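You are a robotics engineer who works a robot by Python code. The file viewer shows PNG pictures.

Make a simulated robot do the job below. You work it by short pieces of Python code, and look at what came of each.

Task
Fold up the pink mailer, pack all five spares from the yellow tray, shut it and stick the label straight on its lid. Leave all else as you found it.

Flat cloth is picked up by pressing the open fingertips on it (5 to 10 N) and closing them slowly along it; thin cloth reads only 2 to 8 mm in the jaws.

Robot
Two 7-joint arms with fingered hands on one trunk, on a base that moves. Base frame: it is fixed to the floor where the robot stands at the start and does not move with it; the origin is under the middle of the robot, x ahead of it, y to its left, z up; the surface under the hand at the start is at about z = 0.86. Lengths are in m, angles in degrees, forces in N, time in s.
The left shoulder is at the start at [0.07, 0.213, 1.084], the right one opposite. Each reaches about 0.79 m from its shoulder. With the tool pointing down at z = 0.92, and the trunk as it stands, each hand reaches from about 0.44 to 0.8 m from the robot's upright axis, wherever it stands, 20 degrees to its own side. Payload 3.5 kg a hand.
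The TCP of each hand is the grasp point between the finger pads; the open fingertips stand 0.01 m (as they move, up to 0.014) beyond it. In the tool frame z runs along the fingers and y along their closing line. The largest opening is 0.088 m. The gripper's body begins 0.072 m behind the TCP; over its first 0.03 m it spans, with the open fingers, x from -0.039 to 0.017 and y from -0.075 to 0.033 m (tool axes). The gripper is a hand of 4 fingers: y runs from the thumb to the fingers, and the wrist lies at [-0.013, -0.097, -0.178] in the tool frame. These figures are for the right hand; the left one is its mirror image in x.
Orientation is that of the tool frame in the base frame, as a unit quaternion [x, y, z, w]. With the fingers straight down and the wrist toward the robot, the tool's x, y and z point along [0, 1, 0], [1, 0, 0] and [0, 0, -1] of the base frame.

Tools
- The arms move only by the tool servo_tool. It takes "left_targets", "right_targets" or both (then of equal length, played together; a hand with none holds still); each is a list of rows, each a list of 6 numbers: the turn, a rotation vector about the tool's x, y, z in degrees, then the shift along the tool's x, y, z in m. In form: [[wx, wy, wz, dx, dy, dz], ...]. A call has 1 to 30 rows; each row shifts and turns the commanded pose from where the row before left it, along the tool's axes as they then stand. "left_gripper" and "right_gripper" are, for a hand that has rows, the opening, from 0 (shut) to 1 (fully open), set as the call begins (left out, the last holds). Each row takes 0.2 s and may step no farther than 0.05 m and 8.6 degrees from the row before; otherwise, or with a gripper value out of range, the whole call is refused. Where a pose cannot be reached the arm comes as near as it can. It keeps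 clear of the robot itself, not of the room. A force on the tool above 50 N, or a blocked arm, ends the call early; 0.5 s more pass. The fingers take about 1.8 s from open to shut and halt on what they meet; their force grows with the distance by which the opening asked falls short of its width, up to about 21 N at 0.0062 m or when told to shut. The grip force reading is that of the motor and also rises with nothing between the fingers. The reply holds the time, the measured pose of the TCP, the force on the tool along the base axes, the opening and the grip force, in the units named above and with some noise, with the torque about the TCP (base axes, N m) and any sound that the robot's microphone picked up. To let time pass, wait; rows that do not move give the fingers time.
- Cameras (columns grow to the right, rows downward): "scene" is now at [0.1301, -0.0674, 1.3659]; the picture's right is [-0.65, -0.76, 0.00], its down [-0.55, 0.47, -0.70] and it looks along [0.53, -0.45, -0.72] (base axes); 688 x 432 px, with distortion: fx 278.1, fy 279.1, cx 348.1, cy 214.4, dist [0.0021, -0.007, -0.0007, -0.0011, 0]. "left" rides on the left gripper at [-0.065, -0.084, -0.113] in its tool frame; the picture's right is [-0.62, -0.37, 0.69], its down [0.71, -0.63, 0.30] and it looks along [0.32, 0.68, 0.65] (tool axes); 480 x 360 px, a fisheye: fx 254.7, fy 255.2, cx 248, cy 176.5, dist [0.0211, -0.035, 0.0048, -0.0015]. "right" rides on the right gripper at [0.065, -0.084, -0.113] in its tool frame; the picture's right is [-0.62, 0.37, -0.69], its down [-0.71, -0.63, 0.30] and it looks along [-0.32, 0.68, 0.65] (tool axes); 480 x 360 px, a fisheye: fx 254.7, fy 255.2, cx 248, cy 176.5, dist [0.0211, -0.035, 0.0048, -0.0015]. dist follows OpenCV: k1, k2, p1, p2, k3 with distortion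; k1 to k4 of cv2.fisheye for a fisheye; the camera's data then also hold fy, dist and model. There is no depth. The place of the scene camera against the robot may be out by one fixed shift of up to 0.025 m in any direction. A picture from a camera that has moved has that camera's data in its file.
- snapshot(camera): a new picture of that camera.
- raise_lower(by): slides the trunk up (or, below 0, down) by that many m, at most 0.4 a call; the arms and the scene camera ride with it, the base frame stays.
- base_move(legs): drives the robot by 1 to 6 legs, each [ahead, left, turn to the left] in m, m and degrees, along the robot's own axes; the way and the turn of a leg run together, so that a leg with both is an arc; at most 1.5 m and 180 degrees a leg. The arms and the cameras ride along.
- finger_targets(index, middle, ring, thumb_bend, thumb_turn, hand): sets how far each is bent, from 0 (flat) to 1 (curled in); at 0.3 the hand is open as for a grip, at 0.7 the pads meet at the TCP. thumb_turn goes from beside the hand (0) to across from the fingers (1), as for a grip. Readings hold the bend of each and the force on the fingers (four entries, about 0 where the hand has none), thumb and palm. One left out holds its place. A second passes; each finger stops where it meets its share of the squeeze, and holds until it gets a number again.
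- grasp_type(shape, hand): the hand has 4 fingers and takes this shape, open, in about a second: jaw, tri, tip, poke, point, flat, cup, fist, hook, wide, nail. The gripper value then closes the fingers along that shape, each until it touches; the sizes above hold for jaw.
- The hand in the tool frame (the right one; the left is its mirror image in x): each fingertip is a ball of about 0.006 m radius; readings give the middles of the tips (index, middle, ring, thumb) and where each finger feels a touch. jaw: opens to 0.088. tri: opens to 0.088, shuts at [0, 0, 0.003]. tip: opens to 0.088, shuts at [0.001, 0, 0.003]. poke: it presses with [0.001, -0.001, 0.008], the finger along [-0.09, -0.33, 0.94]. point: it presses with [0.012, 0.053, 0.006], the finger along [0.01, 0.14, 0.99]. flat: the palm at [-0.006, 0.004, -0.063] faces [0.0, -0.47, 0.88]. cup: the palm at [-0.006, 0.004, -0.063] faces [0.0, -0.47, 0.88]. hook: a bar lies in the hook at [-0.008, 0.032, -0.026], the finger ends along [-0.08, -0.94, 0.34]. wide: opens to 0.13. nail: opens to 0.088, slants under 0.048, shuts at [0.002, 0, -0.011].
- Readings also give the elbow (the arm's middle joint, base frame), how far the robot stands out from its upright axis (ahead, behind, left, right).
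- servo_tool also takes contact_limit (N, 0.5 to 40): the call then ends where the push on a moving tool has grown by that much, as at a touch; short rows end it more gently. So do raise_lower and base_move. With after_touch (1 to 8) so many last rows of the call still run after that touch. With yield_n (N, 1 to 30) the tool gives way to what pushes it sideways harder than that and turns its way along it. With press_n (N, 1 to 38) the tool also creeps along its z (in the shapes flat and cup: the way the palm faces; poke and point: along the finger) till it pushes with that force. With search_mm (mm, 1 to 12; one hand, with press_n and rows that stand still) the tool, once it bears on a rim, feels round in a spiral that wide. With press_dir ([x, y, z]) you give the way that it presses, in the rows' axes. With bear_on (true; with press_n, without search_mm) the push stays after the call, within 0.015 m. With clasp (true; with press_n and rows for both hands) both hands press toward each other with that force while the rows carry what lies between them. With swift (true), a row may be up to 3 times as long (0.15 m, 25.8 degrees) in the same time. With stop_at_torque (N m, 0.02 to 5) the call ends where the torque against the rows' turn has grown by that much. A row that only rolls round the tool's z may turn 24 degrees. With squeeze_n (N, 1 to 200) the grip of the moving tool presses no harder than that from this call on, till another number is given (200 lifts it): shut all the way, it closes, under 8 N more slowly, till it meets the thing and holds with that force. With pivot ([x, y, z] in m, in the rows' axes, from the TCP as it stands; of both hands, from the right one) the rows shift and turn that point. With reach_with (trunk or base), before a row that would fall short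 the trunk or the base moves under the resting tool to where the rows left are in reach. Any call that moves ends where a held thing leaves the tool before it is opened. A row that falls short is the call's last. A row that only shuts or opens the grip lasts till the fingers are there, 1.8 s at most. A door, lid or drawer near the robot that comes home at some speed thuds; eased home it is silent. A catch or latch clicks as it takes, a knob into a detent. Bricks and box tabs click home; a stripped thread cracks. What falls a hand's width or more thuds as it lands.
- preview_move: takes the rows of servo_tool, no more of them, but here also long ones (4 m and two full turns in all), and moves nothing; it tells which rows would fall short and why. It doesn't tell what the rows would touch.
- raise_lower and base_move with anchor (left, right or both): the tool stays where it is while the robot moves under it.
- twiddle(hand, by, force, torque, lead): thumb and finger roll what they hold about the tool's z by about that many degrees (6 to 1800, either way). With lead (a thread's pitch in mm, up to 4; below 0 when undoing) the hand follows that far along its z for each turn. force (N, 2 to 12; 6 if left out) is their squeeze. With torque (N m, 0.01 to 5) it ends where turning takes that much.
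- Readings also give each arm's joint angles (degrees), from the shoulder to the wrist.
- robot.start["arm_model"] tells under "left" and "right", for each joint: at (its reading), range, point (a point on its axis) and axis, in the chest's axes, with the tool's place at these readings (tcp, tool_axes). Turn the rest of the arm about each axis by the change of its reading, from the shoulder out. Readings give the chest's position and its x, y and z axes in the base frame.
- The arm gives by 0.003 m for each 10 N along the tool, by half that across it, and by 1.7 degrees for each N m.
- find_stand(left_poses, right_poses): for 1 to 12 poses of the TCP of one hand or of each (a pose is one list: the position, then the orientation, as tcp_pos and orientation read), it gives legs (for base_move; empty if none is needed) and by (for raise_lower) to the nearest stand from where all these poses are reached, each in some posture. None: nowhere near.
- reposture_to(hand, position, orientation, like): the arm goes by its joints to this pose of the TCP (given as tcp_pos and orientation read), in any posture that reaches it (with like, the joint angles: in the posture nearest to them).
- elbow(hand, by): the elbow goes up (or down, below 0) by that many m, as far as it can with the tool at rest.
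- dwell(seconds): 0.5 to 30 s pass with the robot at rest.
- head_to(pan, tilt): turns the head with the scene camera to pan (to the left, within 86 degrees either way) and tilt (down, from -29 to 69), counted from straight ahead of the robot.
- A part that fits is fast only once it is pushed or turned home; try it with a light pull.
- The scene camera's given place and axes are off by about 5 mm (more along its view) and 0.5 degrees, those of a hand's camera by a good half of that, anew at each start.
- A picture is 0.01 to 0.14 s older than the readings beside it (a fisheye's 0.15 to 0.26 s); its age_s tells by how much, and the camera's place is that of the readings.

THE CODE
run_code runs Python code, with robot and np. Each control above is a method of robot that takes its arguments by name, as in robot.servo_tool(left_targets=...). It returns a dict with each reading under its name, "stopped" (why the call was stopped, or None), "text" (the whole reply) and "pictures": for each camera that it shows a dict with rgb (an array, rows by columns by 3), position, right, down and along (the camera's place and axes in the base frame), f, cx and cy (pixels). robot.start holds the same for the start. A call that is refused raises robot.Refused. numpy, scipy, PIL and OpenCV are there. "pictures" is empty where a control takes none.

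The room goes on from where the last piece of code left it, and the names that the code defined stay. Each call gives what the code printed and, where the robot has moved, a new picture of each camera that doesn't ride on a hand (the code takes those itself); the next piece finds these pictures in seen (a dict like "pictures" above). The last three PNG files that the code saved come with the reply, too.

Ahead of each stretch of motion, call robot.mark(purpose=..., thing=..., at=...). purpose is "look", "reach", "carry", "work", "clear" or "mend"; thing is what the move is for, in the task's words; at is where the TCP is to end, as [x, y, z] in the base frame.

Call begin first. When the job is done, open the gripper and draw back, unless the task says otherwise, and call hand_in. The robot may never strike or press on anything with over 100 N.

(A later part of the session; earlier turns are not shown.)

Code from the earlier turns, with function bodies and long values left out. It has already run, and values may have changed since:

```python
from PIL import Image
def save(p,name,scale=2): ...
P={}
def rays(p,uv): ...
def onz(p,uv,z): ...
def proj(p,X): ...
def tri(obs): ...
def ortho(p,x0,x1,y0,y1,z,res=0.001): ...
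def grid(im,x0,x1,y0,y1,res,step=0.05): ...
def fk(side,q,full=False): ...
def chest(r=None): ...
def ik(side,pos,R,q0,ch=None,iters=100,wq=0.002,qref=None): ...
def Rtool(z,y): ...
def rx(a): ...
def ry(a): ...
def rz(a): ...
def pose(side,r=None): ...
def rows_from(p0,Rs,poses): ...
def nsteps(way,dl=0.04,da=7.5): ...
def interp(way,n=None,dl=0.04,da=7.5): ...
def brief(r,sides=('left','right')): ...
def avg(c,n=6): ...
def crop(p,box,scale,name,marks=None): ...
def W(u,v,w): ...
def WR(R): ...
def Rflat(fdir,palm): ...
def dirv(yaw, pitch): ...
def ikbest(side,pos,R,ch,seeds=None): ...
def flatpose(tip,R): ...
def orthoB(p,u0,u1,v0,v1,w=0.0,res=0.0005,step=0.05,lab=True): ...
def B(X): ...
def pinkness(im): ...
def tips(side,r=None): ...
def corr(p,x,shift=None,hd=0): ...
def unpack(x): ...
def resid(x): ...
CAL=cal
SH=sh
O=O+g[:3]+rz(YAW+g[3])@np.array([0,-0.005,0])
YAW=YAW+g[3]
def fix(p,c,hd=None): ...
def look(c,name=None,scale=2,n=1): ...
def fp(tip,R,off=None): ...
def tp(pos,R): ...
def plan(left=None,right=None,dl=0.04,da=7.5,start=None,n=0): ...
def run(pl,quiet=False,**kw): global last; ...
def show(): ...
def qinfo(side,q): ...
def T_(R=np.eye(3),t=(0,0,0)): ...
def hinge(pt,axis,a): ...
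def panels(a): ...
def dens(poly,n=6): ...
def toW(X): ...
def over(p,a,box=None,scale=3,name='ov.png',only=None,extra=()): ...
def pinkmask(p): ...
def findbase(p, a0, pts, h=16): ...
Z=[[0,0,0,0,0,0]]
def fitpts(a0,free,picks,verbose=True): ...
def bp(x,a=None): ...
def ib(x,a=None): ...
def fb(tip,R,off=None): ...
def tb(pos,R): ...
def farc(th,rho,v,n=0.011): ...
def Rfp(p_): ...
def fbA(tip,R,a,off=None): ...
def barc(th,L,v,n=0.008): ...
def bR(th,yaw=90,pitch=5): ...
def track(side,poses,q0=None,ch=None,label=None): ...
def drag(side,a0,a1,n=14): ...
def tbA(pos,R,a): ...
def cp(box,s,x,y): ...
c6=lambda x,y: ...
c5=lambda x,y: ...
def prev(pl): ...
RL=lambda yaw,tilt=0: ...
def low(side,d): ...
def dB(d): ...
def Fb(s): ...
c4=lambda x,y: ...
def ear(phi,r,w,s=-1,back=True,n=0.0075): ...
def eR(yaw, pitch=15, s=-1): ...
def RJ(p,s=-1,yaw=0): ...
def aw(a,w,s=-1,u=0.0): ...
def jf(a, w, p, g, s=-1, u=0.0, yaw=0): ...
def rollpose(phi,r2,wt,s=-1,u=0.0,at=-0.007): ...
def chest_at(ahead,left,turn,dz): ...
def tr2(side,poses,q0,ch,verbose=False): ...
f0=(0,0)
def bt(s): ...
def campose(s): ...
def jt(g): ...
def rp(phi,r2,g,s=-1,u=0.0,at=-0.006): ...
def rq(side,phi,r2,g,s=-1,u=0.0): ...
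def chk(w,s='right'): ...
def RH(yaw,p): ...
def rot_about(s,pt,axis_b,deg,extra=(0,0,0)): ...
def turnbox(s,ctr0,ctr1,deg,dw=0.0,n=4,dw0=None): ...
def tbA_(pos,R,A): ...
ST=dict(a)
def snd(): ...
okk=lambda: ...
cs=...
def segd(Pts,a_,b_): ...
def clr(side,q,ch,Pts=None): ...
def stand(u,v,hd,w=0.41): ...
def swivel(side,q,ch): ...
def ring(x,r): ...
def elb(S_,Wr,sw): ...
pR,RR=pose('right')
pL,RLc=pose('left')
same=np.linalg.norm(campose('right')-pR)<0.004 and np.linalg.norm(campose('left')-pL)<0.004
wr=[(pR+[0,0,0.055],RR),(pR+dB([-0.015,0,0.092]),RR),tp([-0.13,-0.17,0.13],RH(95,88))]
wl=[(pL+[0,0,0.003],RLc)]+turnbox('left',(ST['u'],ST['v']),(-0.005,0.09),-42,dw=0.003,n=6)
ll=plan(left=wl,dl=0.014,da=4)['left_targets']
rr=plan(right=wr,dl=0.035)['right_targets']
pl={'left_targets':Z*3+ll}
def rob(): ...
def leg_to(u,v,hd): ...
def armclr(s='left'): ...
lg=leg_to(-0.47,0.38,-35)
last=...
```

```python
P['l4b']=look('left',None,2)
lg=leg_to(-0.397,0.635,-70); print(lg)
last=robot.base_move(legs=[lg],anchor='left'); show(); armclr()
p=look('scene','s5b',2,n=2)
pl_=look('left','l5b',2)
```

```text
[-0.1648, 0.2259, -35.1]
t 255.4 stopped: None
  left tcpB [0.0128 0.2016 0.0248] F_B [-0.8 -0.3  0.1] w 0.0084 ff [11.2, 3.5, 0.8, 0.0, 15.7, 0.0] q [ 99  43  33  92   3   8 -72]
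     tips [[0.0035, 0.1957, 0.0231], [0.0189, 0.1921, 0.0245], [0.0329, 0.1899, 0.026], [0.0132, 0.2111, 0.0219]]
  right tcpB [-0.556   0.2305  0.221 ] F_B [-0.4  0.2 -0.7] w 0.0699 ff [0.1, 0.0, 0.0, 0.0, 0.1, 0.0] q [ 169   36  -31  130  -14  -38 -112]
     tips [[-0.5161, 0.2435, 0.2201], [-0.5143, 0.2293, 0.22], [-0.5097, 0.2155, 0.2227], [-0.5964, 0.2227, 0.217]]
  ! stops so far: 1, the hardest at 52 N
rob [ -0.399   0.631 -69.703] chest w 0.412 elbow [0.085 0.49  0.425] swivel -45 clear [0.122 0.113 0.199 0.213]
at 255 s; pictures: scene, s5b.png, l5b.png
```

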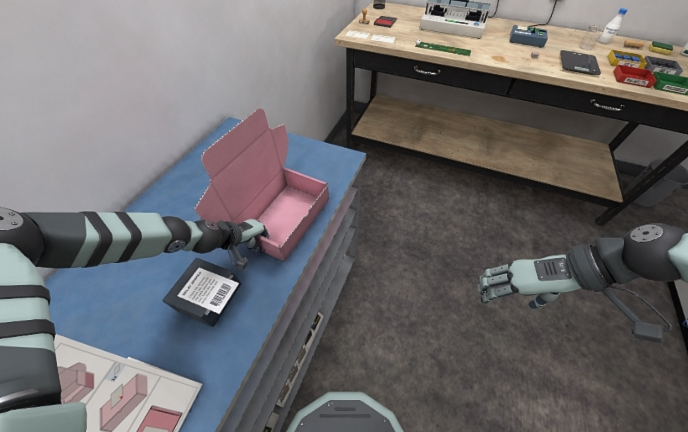

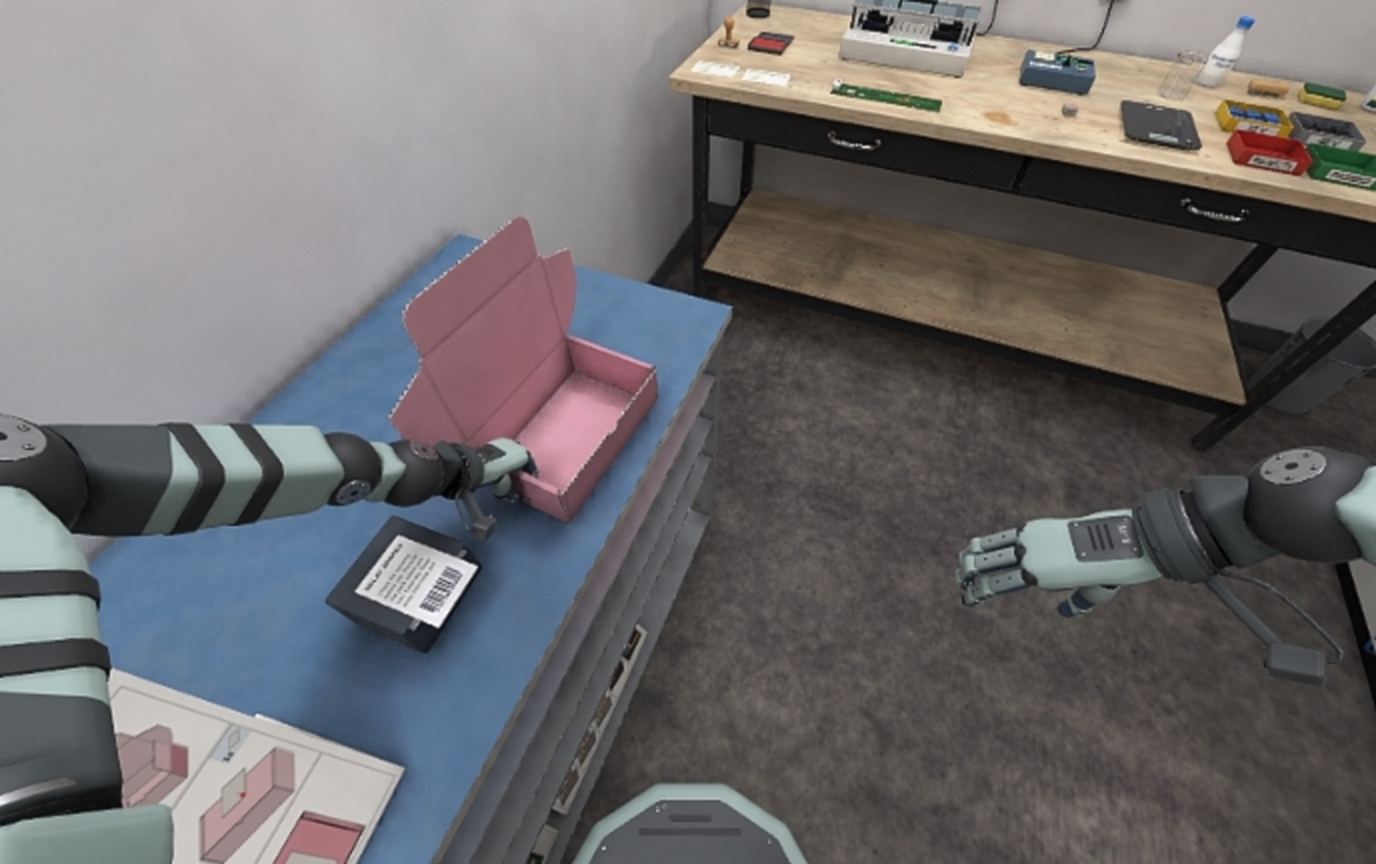

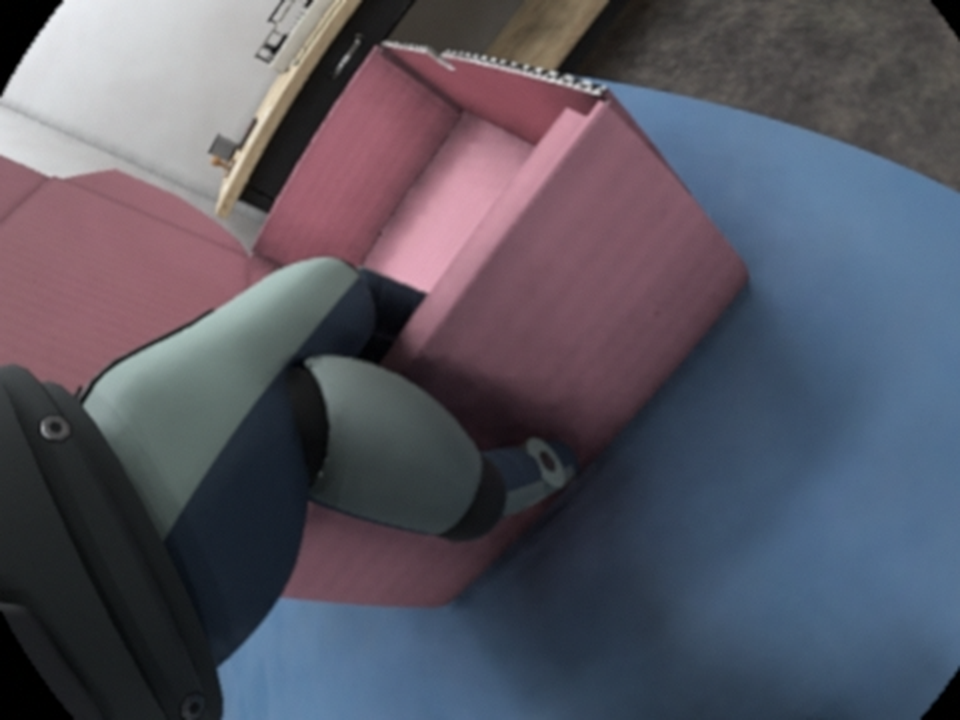

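```python
for nm,uv in [('card br',(406,768)),('table corner',(733,307))]: print(nm,B(onz(p,[cp(f0,2,*uv)],O[2]-0.002)[0]).round(3))
a=dict(ST,u=0,v=0.08,yaw=-8,sideL=90,inL=180,efL=90,ebL=90)
picks=[(p,'sideL',0,cp(f0,2,569,522)),(p,'front',2,cp(f0,2,561,495)),(p,'front',1,cp(f0,2,657,368)),(p,'wingL',5,cp(f0,2,388,414)),(p,'wingR',5,cp(f0,2,570,249)),
 (pl_,'sideL',0,cp(f0,2,750,277)),(pl_,'sideL',3,cp(f0,2,449,606)),(pl_,'front',1,cp(f0,2,382,43)),(pl_,'front',2,cp(f0,2,606,88))]
a=fitpts(a,['u','v','yaw','front','lid'],picks)
over(p,a,(170,90,360,280),5,'ov.png')
print(ib(B(pose('left')[0]),a).round(4), np.degrees(np.arctan2(*((rz(YAW).T@pose('left')[1])[:2,1][::-1])))+90)
# label corners from three scene views
obs={'fl':[(P['s2'],(527.5/2,346.5/2)),],}
for nm in ('s2','s4b','s5b'):
    q=P[nm]; uv=proj(q,W(0.05,0.355,0.07))[0]; b=(int(uv[0])-40,int(uv[1])-40,int(uv[0])+40,int(uv[1])+40); print(nm,b)
    im=np.array(Image.fromarray(q['rgb']).crop(b).resize((640,640),Image.LANCZOS)); obs[nm]=im
Image.fromarray(np.hstack([obs['s2'],obs['s4b'],obs['s5b']])).save('lab.png')
```

```text
card br [-0.032  0.541 -0.002]
table corner [-0.122 -0.295 -0.002]
{'u': 0.0044, 'v': 0.0799, 'yaw': -5.2369, 'front': 85.9065, 'efL': 90, 'efR': 90, 'back': 87.6757, 'ebL': 90, 'lid': -5.3521, 'ebR': 90, 'wingR': -0.9216, 'sideR': 90, 'inR': 180, 'w': 0.0, 'sideL': 90, 'inL': 180} res [4.8, -0.8, 5.7, -1.1, 2.5, 0.3, 0.7, 0.4, -0.8, -2.0, -0.7, 0.2, 0.7, -0.8, 0.4, 1.1, 4.5, 6.2]
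[-0.0027  0.122   0.0248] -9.227788312778799
s2 (241, 150, 321, 230)
s4b (190, 231, 270, 311)
s5b (172, 240, 252, 320)
at 255 s; pictures: ov.png, lab.png
```

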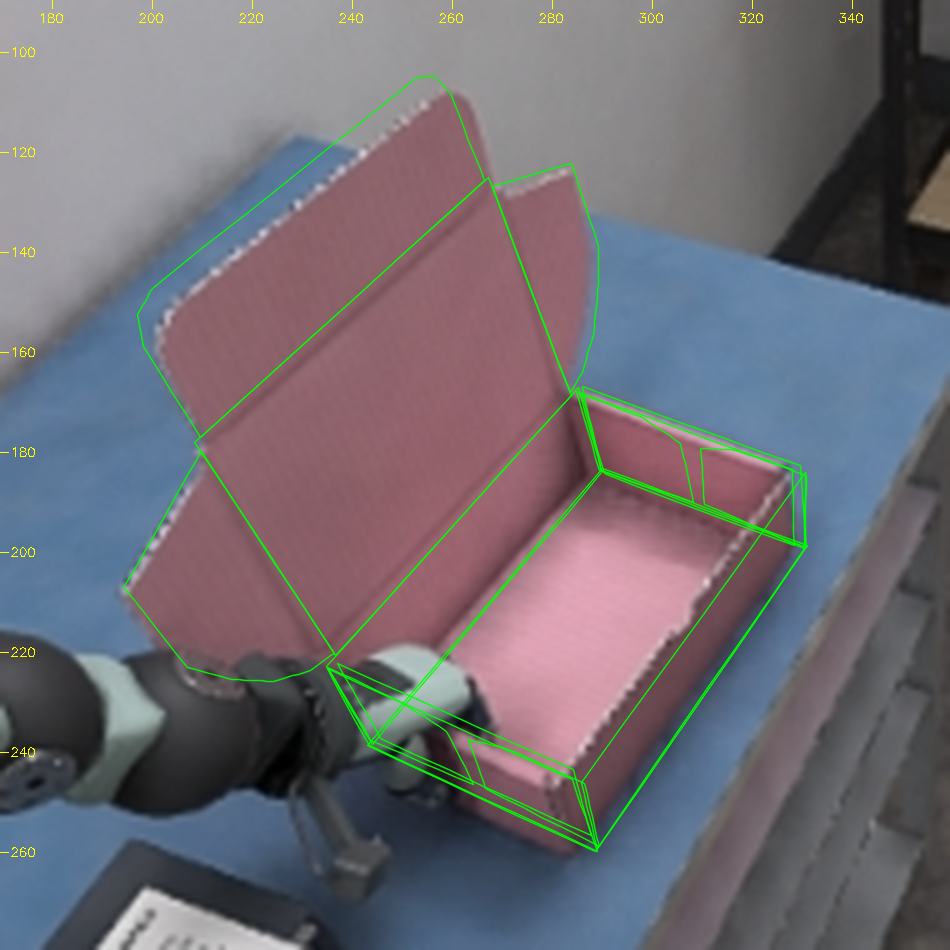

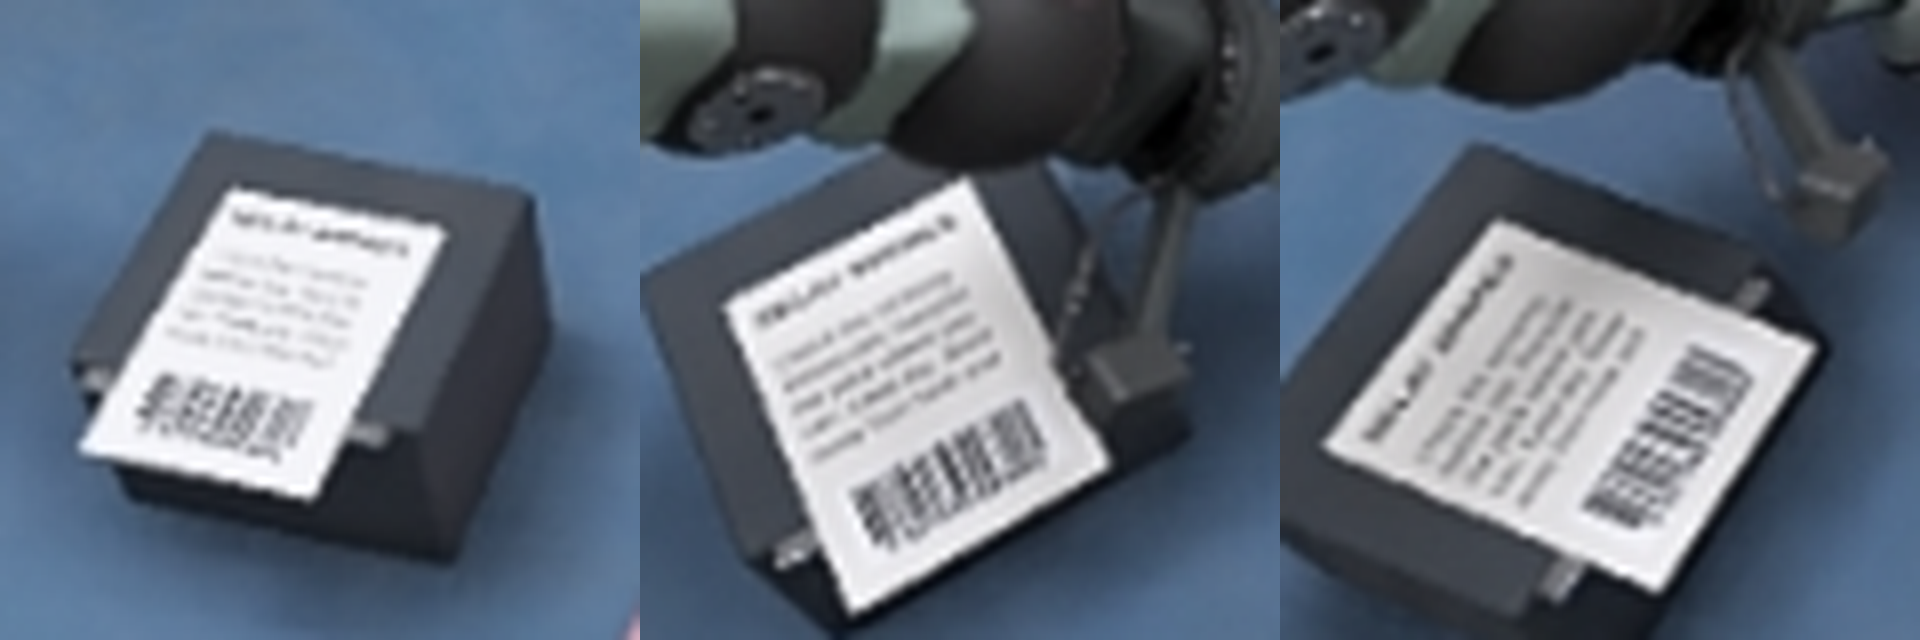

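```python
print(CAL,SH)
raw=robot.snapshot(camera='scene')['pictures']['scene']; c,C=chest(); print('raw cam in chest',(np.array(raw['position'])-c)@C, 'fixed',(p['position']-c)@C)
crop(p,(465,250,565,320),10,'c.png',[[t] for t in tips('right')])
T,A,pts,axs=fk('left',last['left_joint angles'],True); X=c+pts@C.T; pL,RLc=pose('left')
crop(p,(160,200,290,280),8,'c2.png',[ring(X[5],0.033),ring(X[4],0.033),[pL+RLc@[-0.065,-0.084,-0.113]],[tips('left')[3]]])
```

```text
{'scene': array([ 0.0005, -0.0002, -0.0033, -0.003 , -0.003 , -0.0051,  0.0012]), 'left': array([-0.0029,  0.0013,  0.0061, -0.0022, -0.009 ,  0.0036, -0.0015]), 'right': array([ 0.0001,  0.0028, -0.0006,  0.0013,  0.0031, -0.0038,  0.0006])} [-0.0087 -0.0007  0.0068]
raw cam in chest [0.1423 0.     0.2721] fixed [ 0.1317 -0.0012  0.2816]
at 255 s; pictures: c.png, c2.png
```

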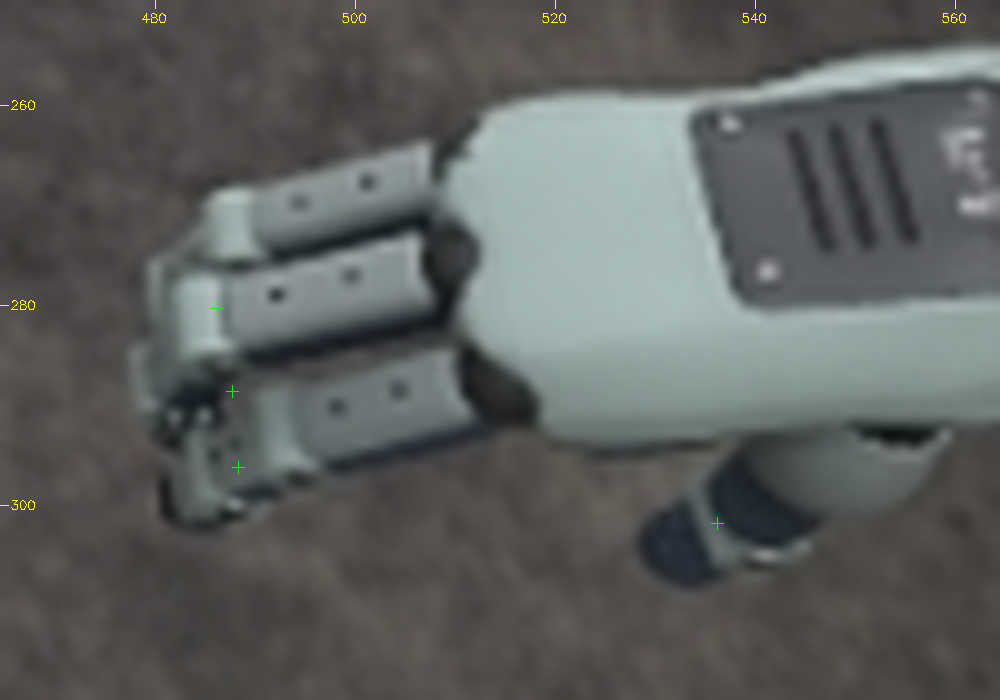

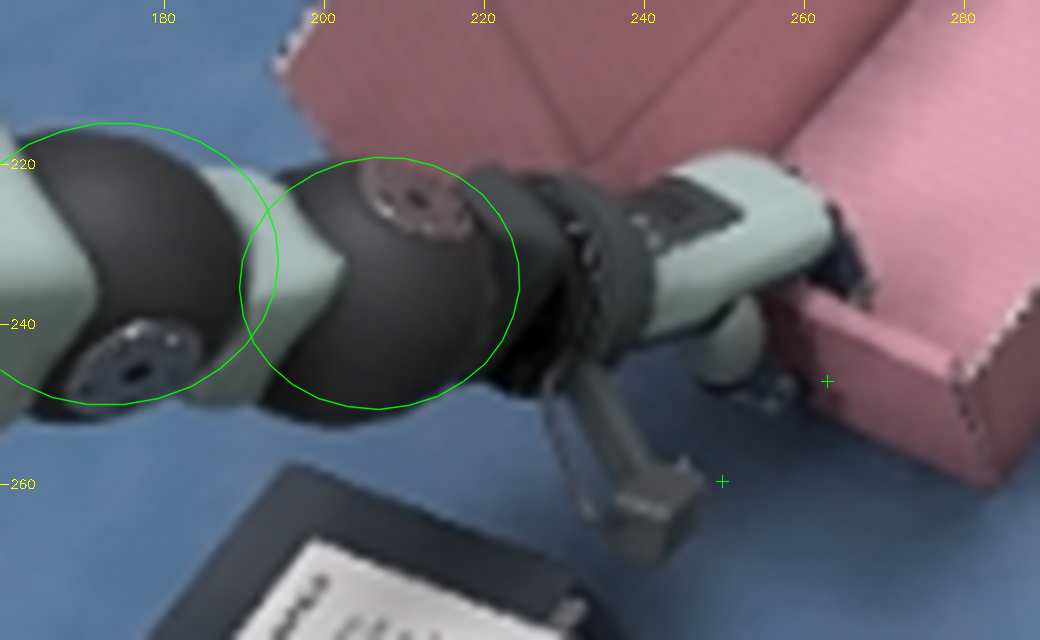

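```python
def fix(p,c,hd=None): return corr(p,CAL[c],SH if c=='scene' else None,-14.0)
p=look('scene','s5b',2,n=3)
print('thumb',proj(p,tips('right')[3]),'seen (532.5,304)','index',proj(p,tips('right')[0]),'seen (484,299)')
picks=[(p,)+k[1:] if k[0]['rgb'].shape[1]==688 else k for k in picks]
a=fitpts(a,['u','v','yaw','front','lid'],picks)
over(p,a,(170,90,360,280),5,'ov.png')
for nm,uv in [('card br',(406,768)),('table corner',(733,307))]: print(nm,B(onz(p,[cp(f0,2,*uv)],O[2]-0.002)[0]).round(3))
for nm,hd in (('s2',0.7),('s3b',0.7),('s4b',-48.3),('s1',-34.2)):
    P[nm]=dict(P[nm]); P[nm]['position']=P[nm]['position']-rz(hd)@SH+rz(-14)@SH
bs={'s2':(241,150),'s4b':(190,231),'s5b':(172,240)}
lab={'farL':[(232,188),(722-640,302),(1322-1280,444)],'farR':[(449,227),(966-640,175),(1497-1280,221)],'nearL':[(78,454),(851-640,616),(1657-1280,596)],'nearR':[(315,500),(1113-640,465),(1820-1280,347)]}
for k,v in lab.items():
    X,r_=tri([(P[n],cp(bs[n],8,*xy)) for n,xy in zip(bs,v)]); print(k,B(X).round(4),r_)
for nm in ('s2','s4b'):
    pass
print('card br from s2',B(onz(P['s2'],[(211.5,219)],O[2]-0.002)[0]).round(3),'s4b',B(onz(P['s4b'],[cp(f0,2,351,714)],O[2]-0.002)[0]).round(3))
```

```text
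thumb [[533.2239 305.3025]] seen (532.5,304) index [[484.9473 299.6418]] seen (484,299)
{'u': 0.0048, 'v': 0.0786, 'yaw': -5.2146, 'front': 85.416, 'efL': 90, 'efR': 90, 'back': 87.6757, 'ebL': 90, 'lid': -0.2929, 'ebR': 90, 'wingR': -0.9216, 'sideR': 90, 'inR': 180, 'w': 0.0, 'sideL': 90, 'inL': 180} res [1.9, 0.7, 2.7, 0.6, 0.2, 1.5, 0.1, 3.5, -0.6, -0.3, -2.6, -0.3, -0.1, -1.8, 0.3, 1.1, 3.0, 5.3]
card br [-0.037  0.532 -0.002]
table corner [-0.127 -0.304 -0.002]
farL [0.0931 0.4065 0.0791] [array([ 0.1, -0.4]), array([0.3, 0.2]), array([0.1, 0.2])]
farR [0.0951 0.3307 0.0769] [array([ 0.1, -0.2]), array([0.2, 0.3]), array([-0.2, -0.1])]
nearL [-0.0201  0.4073  0.0739] [array([ 0.4, -0.6]), array([-0. ,  0.4]), array([0.4, 0.2])]
nearR [-0.0199  0.3299  0.0746] [array([ 0.2, -0.4]), array([0. , 0.2]), array([0.2, 0.1])]
card br from s2 [-0.037  0.537 -0.002] s4b [-0.035  0.535 -0.002]
at 255 s; pictures: s5b.png, ov.png
```

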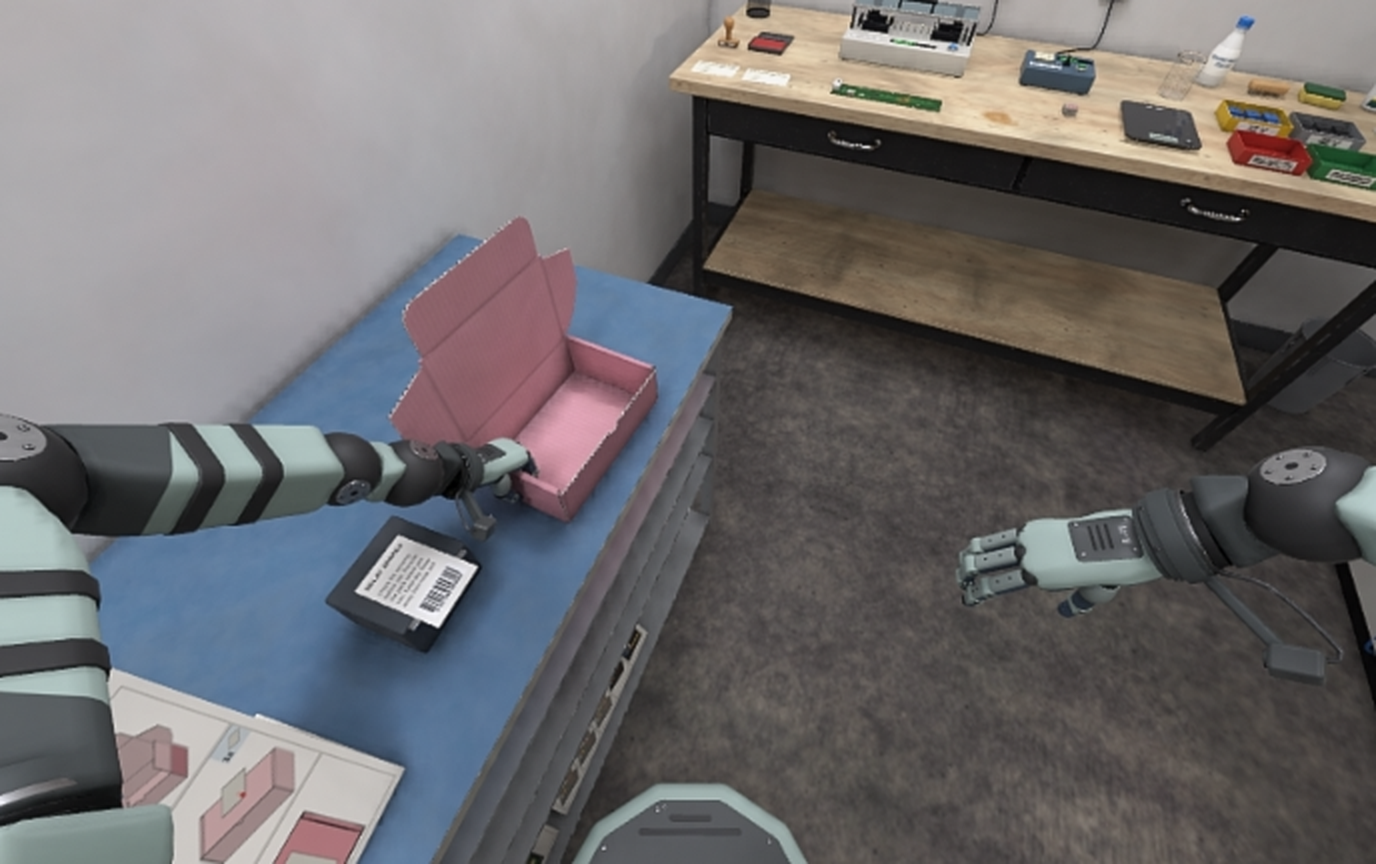

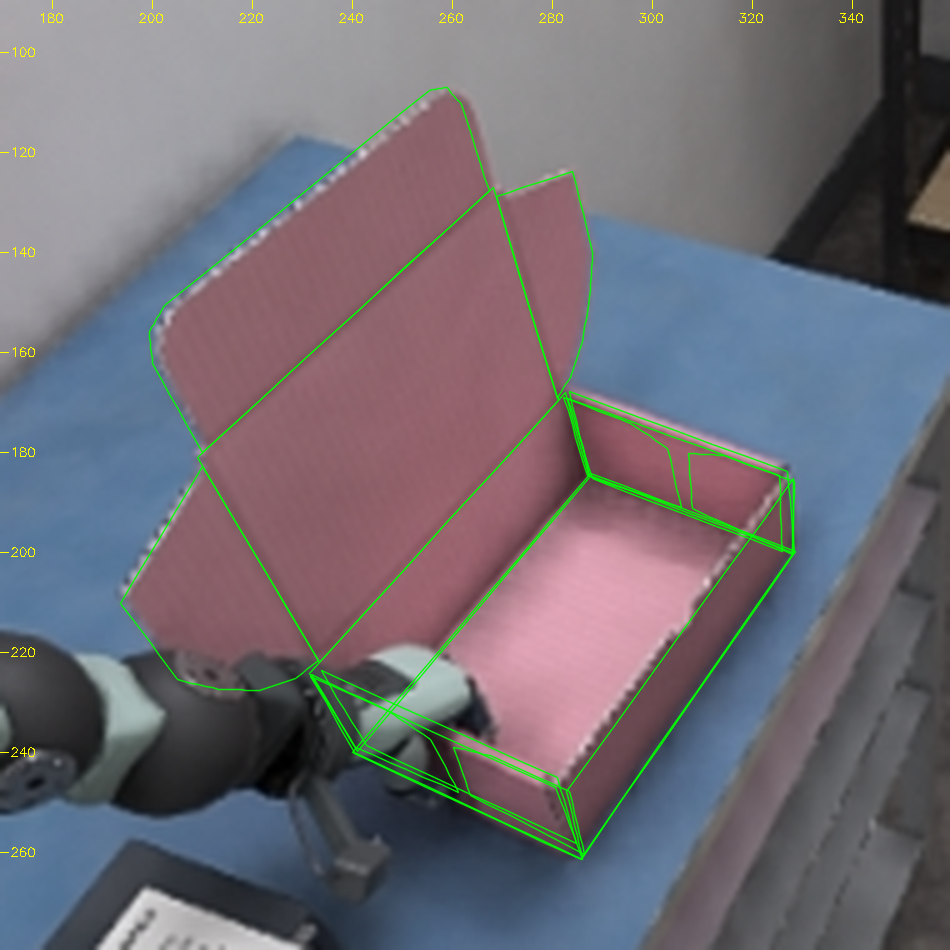

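```python
ST=dict(a); LAB=np.array([[0.094,0.4068],[0.0945,0.3303],[-0.02,0.3299],[-0.02,0.4072]])
wl=turnbox('left',(ST['u'],ST['v']),(0.015,0.11),-35,dw=0.0,n=6); e=wl[-1]; wl.append((e[0]-[0,0,0.003],e[1]))
robot.mark(purpose='carry',thing='pink mailer',at=wl[-1][0].round(3).tolist())
pl=plan(left=wl,dl=0.014,da=4)
pe,Re=wl[-1]
w2=[(pe+[0,0,0.085],Re),tp([0.11,0.30,0.19],RH(-105,90)),tp([0.2,0.47,0.25],RH(-62,93)),tp([0.26,0.63,0.245],RH(-30,96)),tp([0.275,0.74,0.215],RH(-15,98))]
print(robot.preview_move(left_targets=rows_from(*pose('left'),wl+w2))['text'][:150])
def simclr(way,sw=-47,Sh=None,Pts=None):
    Sh=B(chest()[0]+chest()[1]@[0.067,0.215,0]) if Sh is None else Sh; out=[]; Pts=cs if Pts is None else Pts
    for p_,R_ in interp(way,dl=0.02):
        T=B(p_); Rb_=rz(YAW).T@R_; Wr=T+Rb_@[0.013,-0.097,-0.178]; E,L=elb(Sh,Wr,sw); cam=T+Rb_@[-0.072,-0.092,-0.12]
        out.append([L,segd(Pts,Sh,E)-0.055,segd(Pts,E,Wr)-0.041,segd(Pts,Wr,T)-0.045,segd(Pts,cam,cam+Rb_@[0.02,0,-0.04])-0.03])
    out=np.array(out); print('max L %.3f min clear upper/fore/hand/cam'%out[:,0].max(),out[:,1:].min(0).round(3)); return out
simclr([pose('left')]+wl+w2)
if prev(pl): run(pl); armclr()
p=look('scene','s6b',2,n=2)
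```

```text
every row is in reach
left fingertips at the last pose, as now bent (base frame): [[0.947, 0.135, 1.076], [0.954, 0.148, 1.077], [0.961, 0.16, 1.079],
max L 0.546 min clear upper/fore/hand/cam [0.08  0.089 0.051 0.083]
9 rows: ['every row is in reach']
t 258.4 stopped: None
  left tcpB [0.0935 0.208  0.0219] F_B [-0.4  1.   0.6] w 0.0084 ff [12.4, 3.4, 0.2, 0.0, 15.7, 0.0] q [ 91  39  28  57 -12 -41 -94]
     tips [[0.0837, 0.2067, 0.021], [0.0941, 0.1969, 0.021], [0.1043, 0.1881, 0.0233], [0.0993, 0.2155, 0.019]]
  right tcpB [-0.5558  0.2306  0.221 ] F_B [ 0.1 -0.6 -0.4] w 0.0699 ff [0.1, 0.0, 0.0, 0.0, 0.0, 0.0] q [ 169   36  -31  130  -14  -38 -112]
     tips [[-0.5159, 0.2435, 0.2201], [-0.5141, 0.2293, 0.22], [-0.5095, 0.2156, 0.2227], [-0.5962, 0.2228, 0.217]]
  ! left joints allow a turn about the tool's z of: [30.0, -160.0]
  ! stops so far: 1, the hardest at 52 N
rob [ -0.399   0.631 -69.703] chest w 0.412 elbow [0.071 0.476 0.39 ] swivel -36 clear [0.098 0.101 0.24  0.194]
at 258 s; pictures: scene, s6b.png
```

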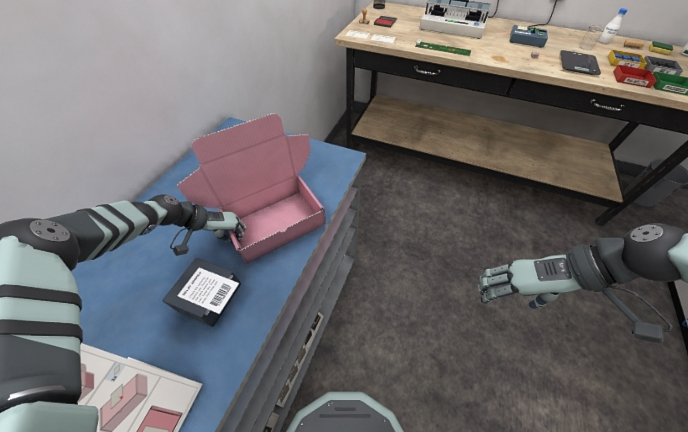

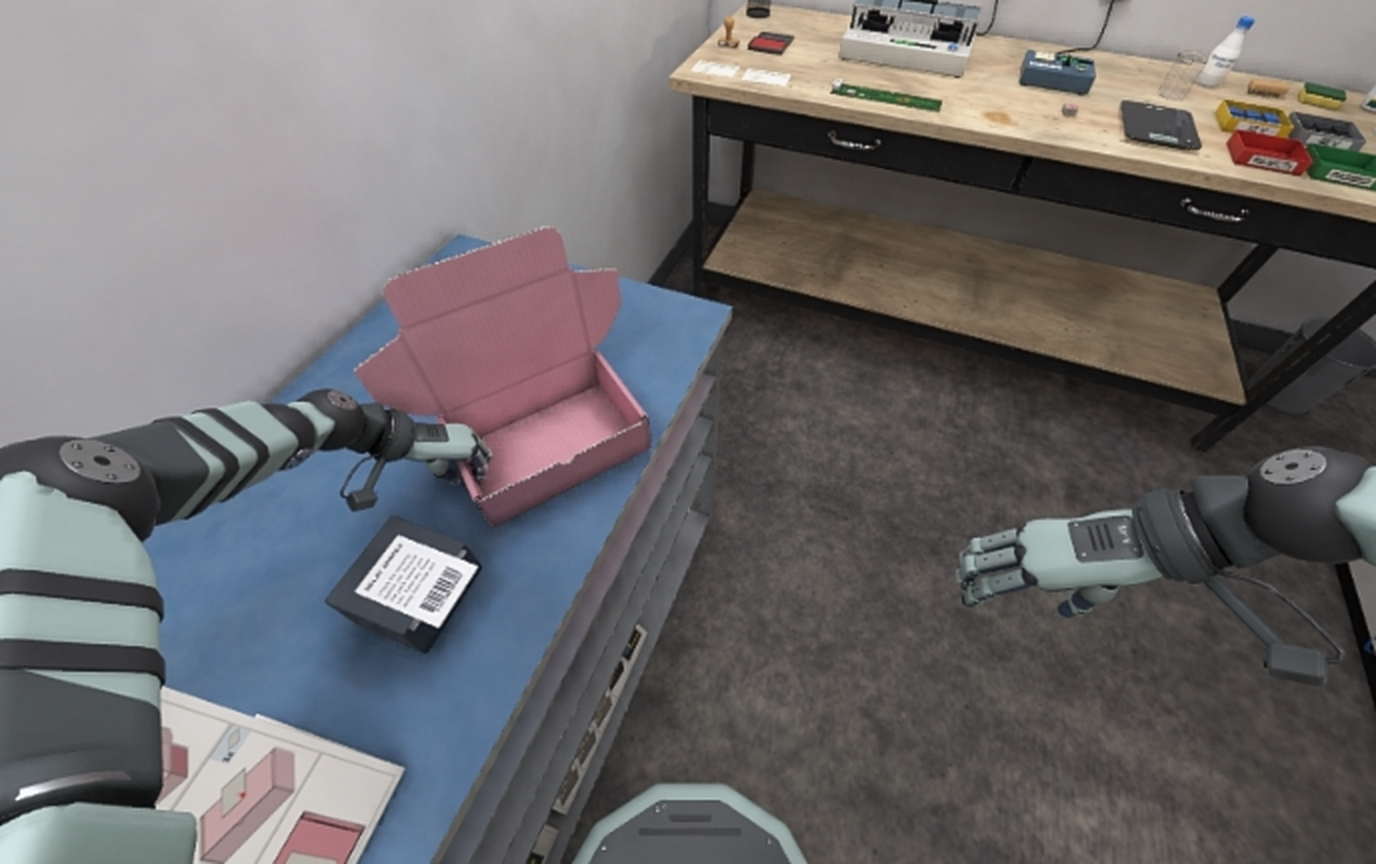

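```python
pe,Re=pose('left')
w2=[(pe+[0,0,0.085],Re),tp([0.12,0.30,0.19],RH(-105,90)),tp([0.21,0.47,0.25],RH(-62,93)),tp([0.265,0.63,0.245],RH(-30,96)),tp([0.28,0.74,0.21],RH(-15,98))]
simclr([pose('left')]+w2)
pl=plan(left=w2,dl=0.04,da=8); pl['left_targets']=Z+pl['left_targets']
robot.mark(purpose='reach',thing='spares in the yellow tray',at=w2[-1][0].round(3).tolist())
if prev(pl): run(pl,left_gripper=0.55); armclr()
p=look('scene','s6b',2,n=2)
pl_=look('left','t1',2,n=3)
Image.fromarray(orthoB(pl_,0.1,0.5,0.55,0.95,w=0.025,res=0.0004)).save('o.png')
```

```text
max L 0.539 min clear upper/fore/hand/cam [0.089 0.096 0.059 0.083]
20 rows: ['every row is in reach']
t 265.1 stopped: None
  left tcpB [0.2808 0.7429 0.208 ] F_B [ 0.2 -0.3  0.2] w 0.0719 ff [0.0, 0.1, 0.0, 0.1, 0.0, 0.1] q [152  43 -98 100 -49  -5 -15]
     tips [[0.3184, 0.7272, 0.1993], [0.3226, 0.7414, 0.1989], [0.3267, 0.7542, 0.2019], [0.2396, 0.7551, 0.2104]]
  right tcpB [-0.5551  0.2308  0.2217] F_B [ 0.5  0.4 -0.5] w 0.0699 ff [0.0, 0.1, 0.0, 0.0, 0.0, 0.1] q [ 169   36  -31  130  -14  -38 -111]
     tips [[-0.5152, 0.2438, 0.2207], [-0.5134, 0.2296, 0.2206], [-0.5088, 0.2158, 0.2234], [-0.5956, 0.223, 0.2178]]
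  ! left joints allow a turn about the tool's z of: [50.0, -190.0]
  ! stops so far: 1, the hardest at 52 N
rob [ -0.399   0.631 -69.703] chest w 0.413 elbow [0.065 0.636 0.589] swivel 24 clear [0.233 0.134 0.107 0.084]
at 265 s; pictures: scene, s6b.png, t1.png, o.png
```

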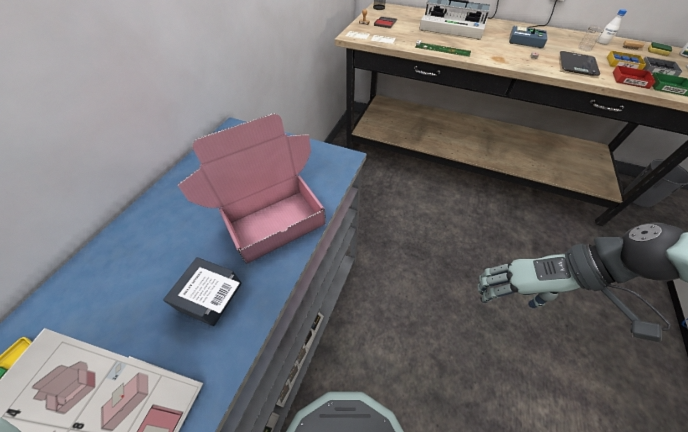

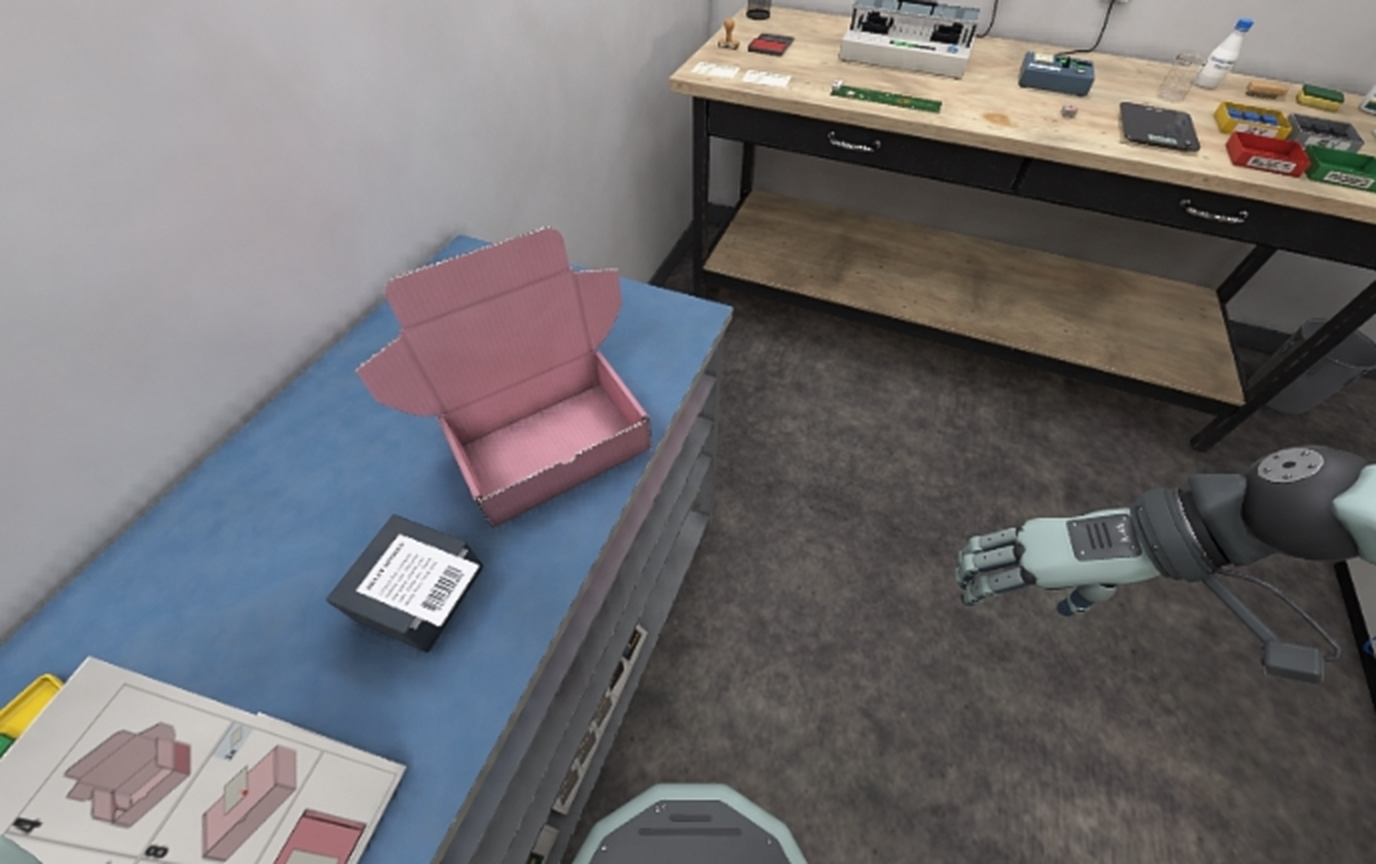

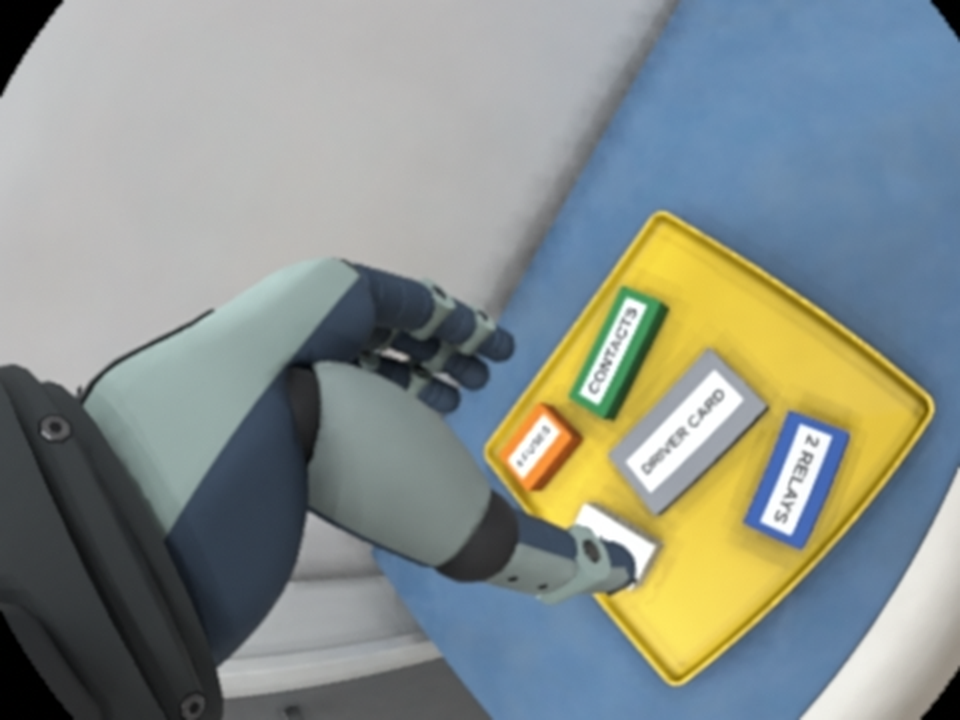

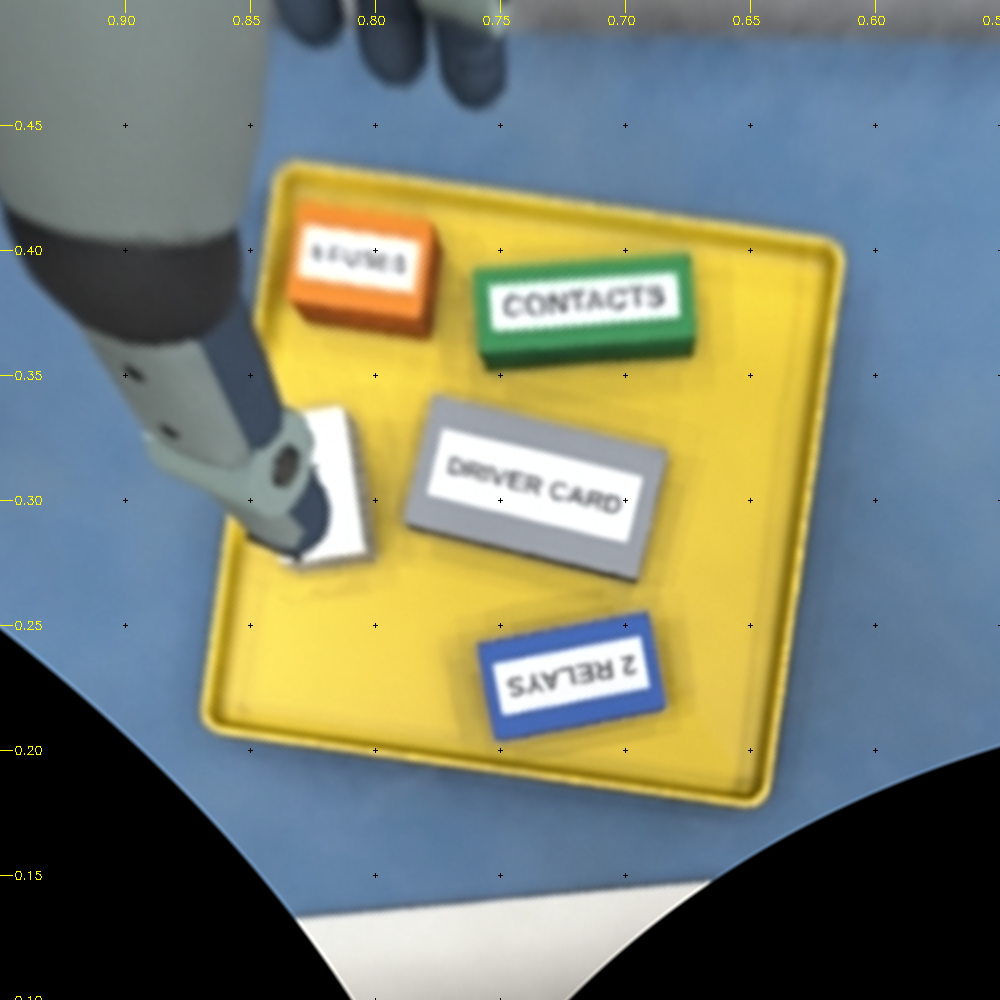

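```python
crop(P['t1'],(230,130,440,310),6,'c.png')
crop(P['s3b'],(185,95,265,165),14,'c2.png')
X,r_=tri([(P['s2'],(196.4,96.3)),(P['s6b'],cp(f0,2,91,656))]); print('card top right',B(X).round(3),r_)
```

```text
card top right [0.108 0.546 0.265] [array([-0.1,  0.3]), array([-0.5, -0.4])]
at 265 s; pictures: c.png, c2.png
```

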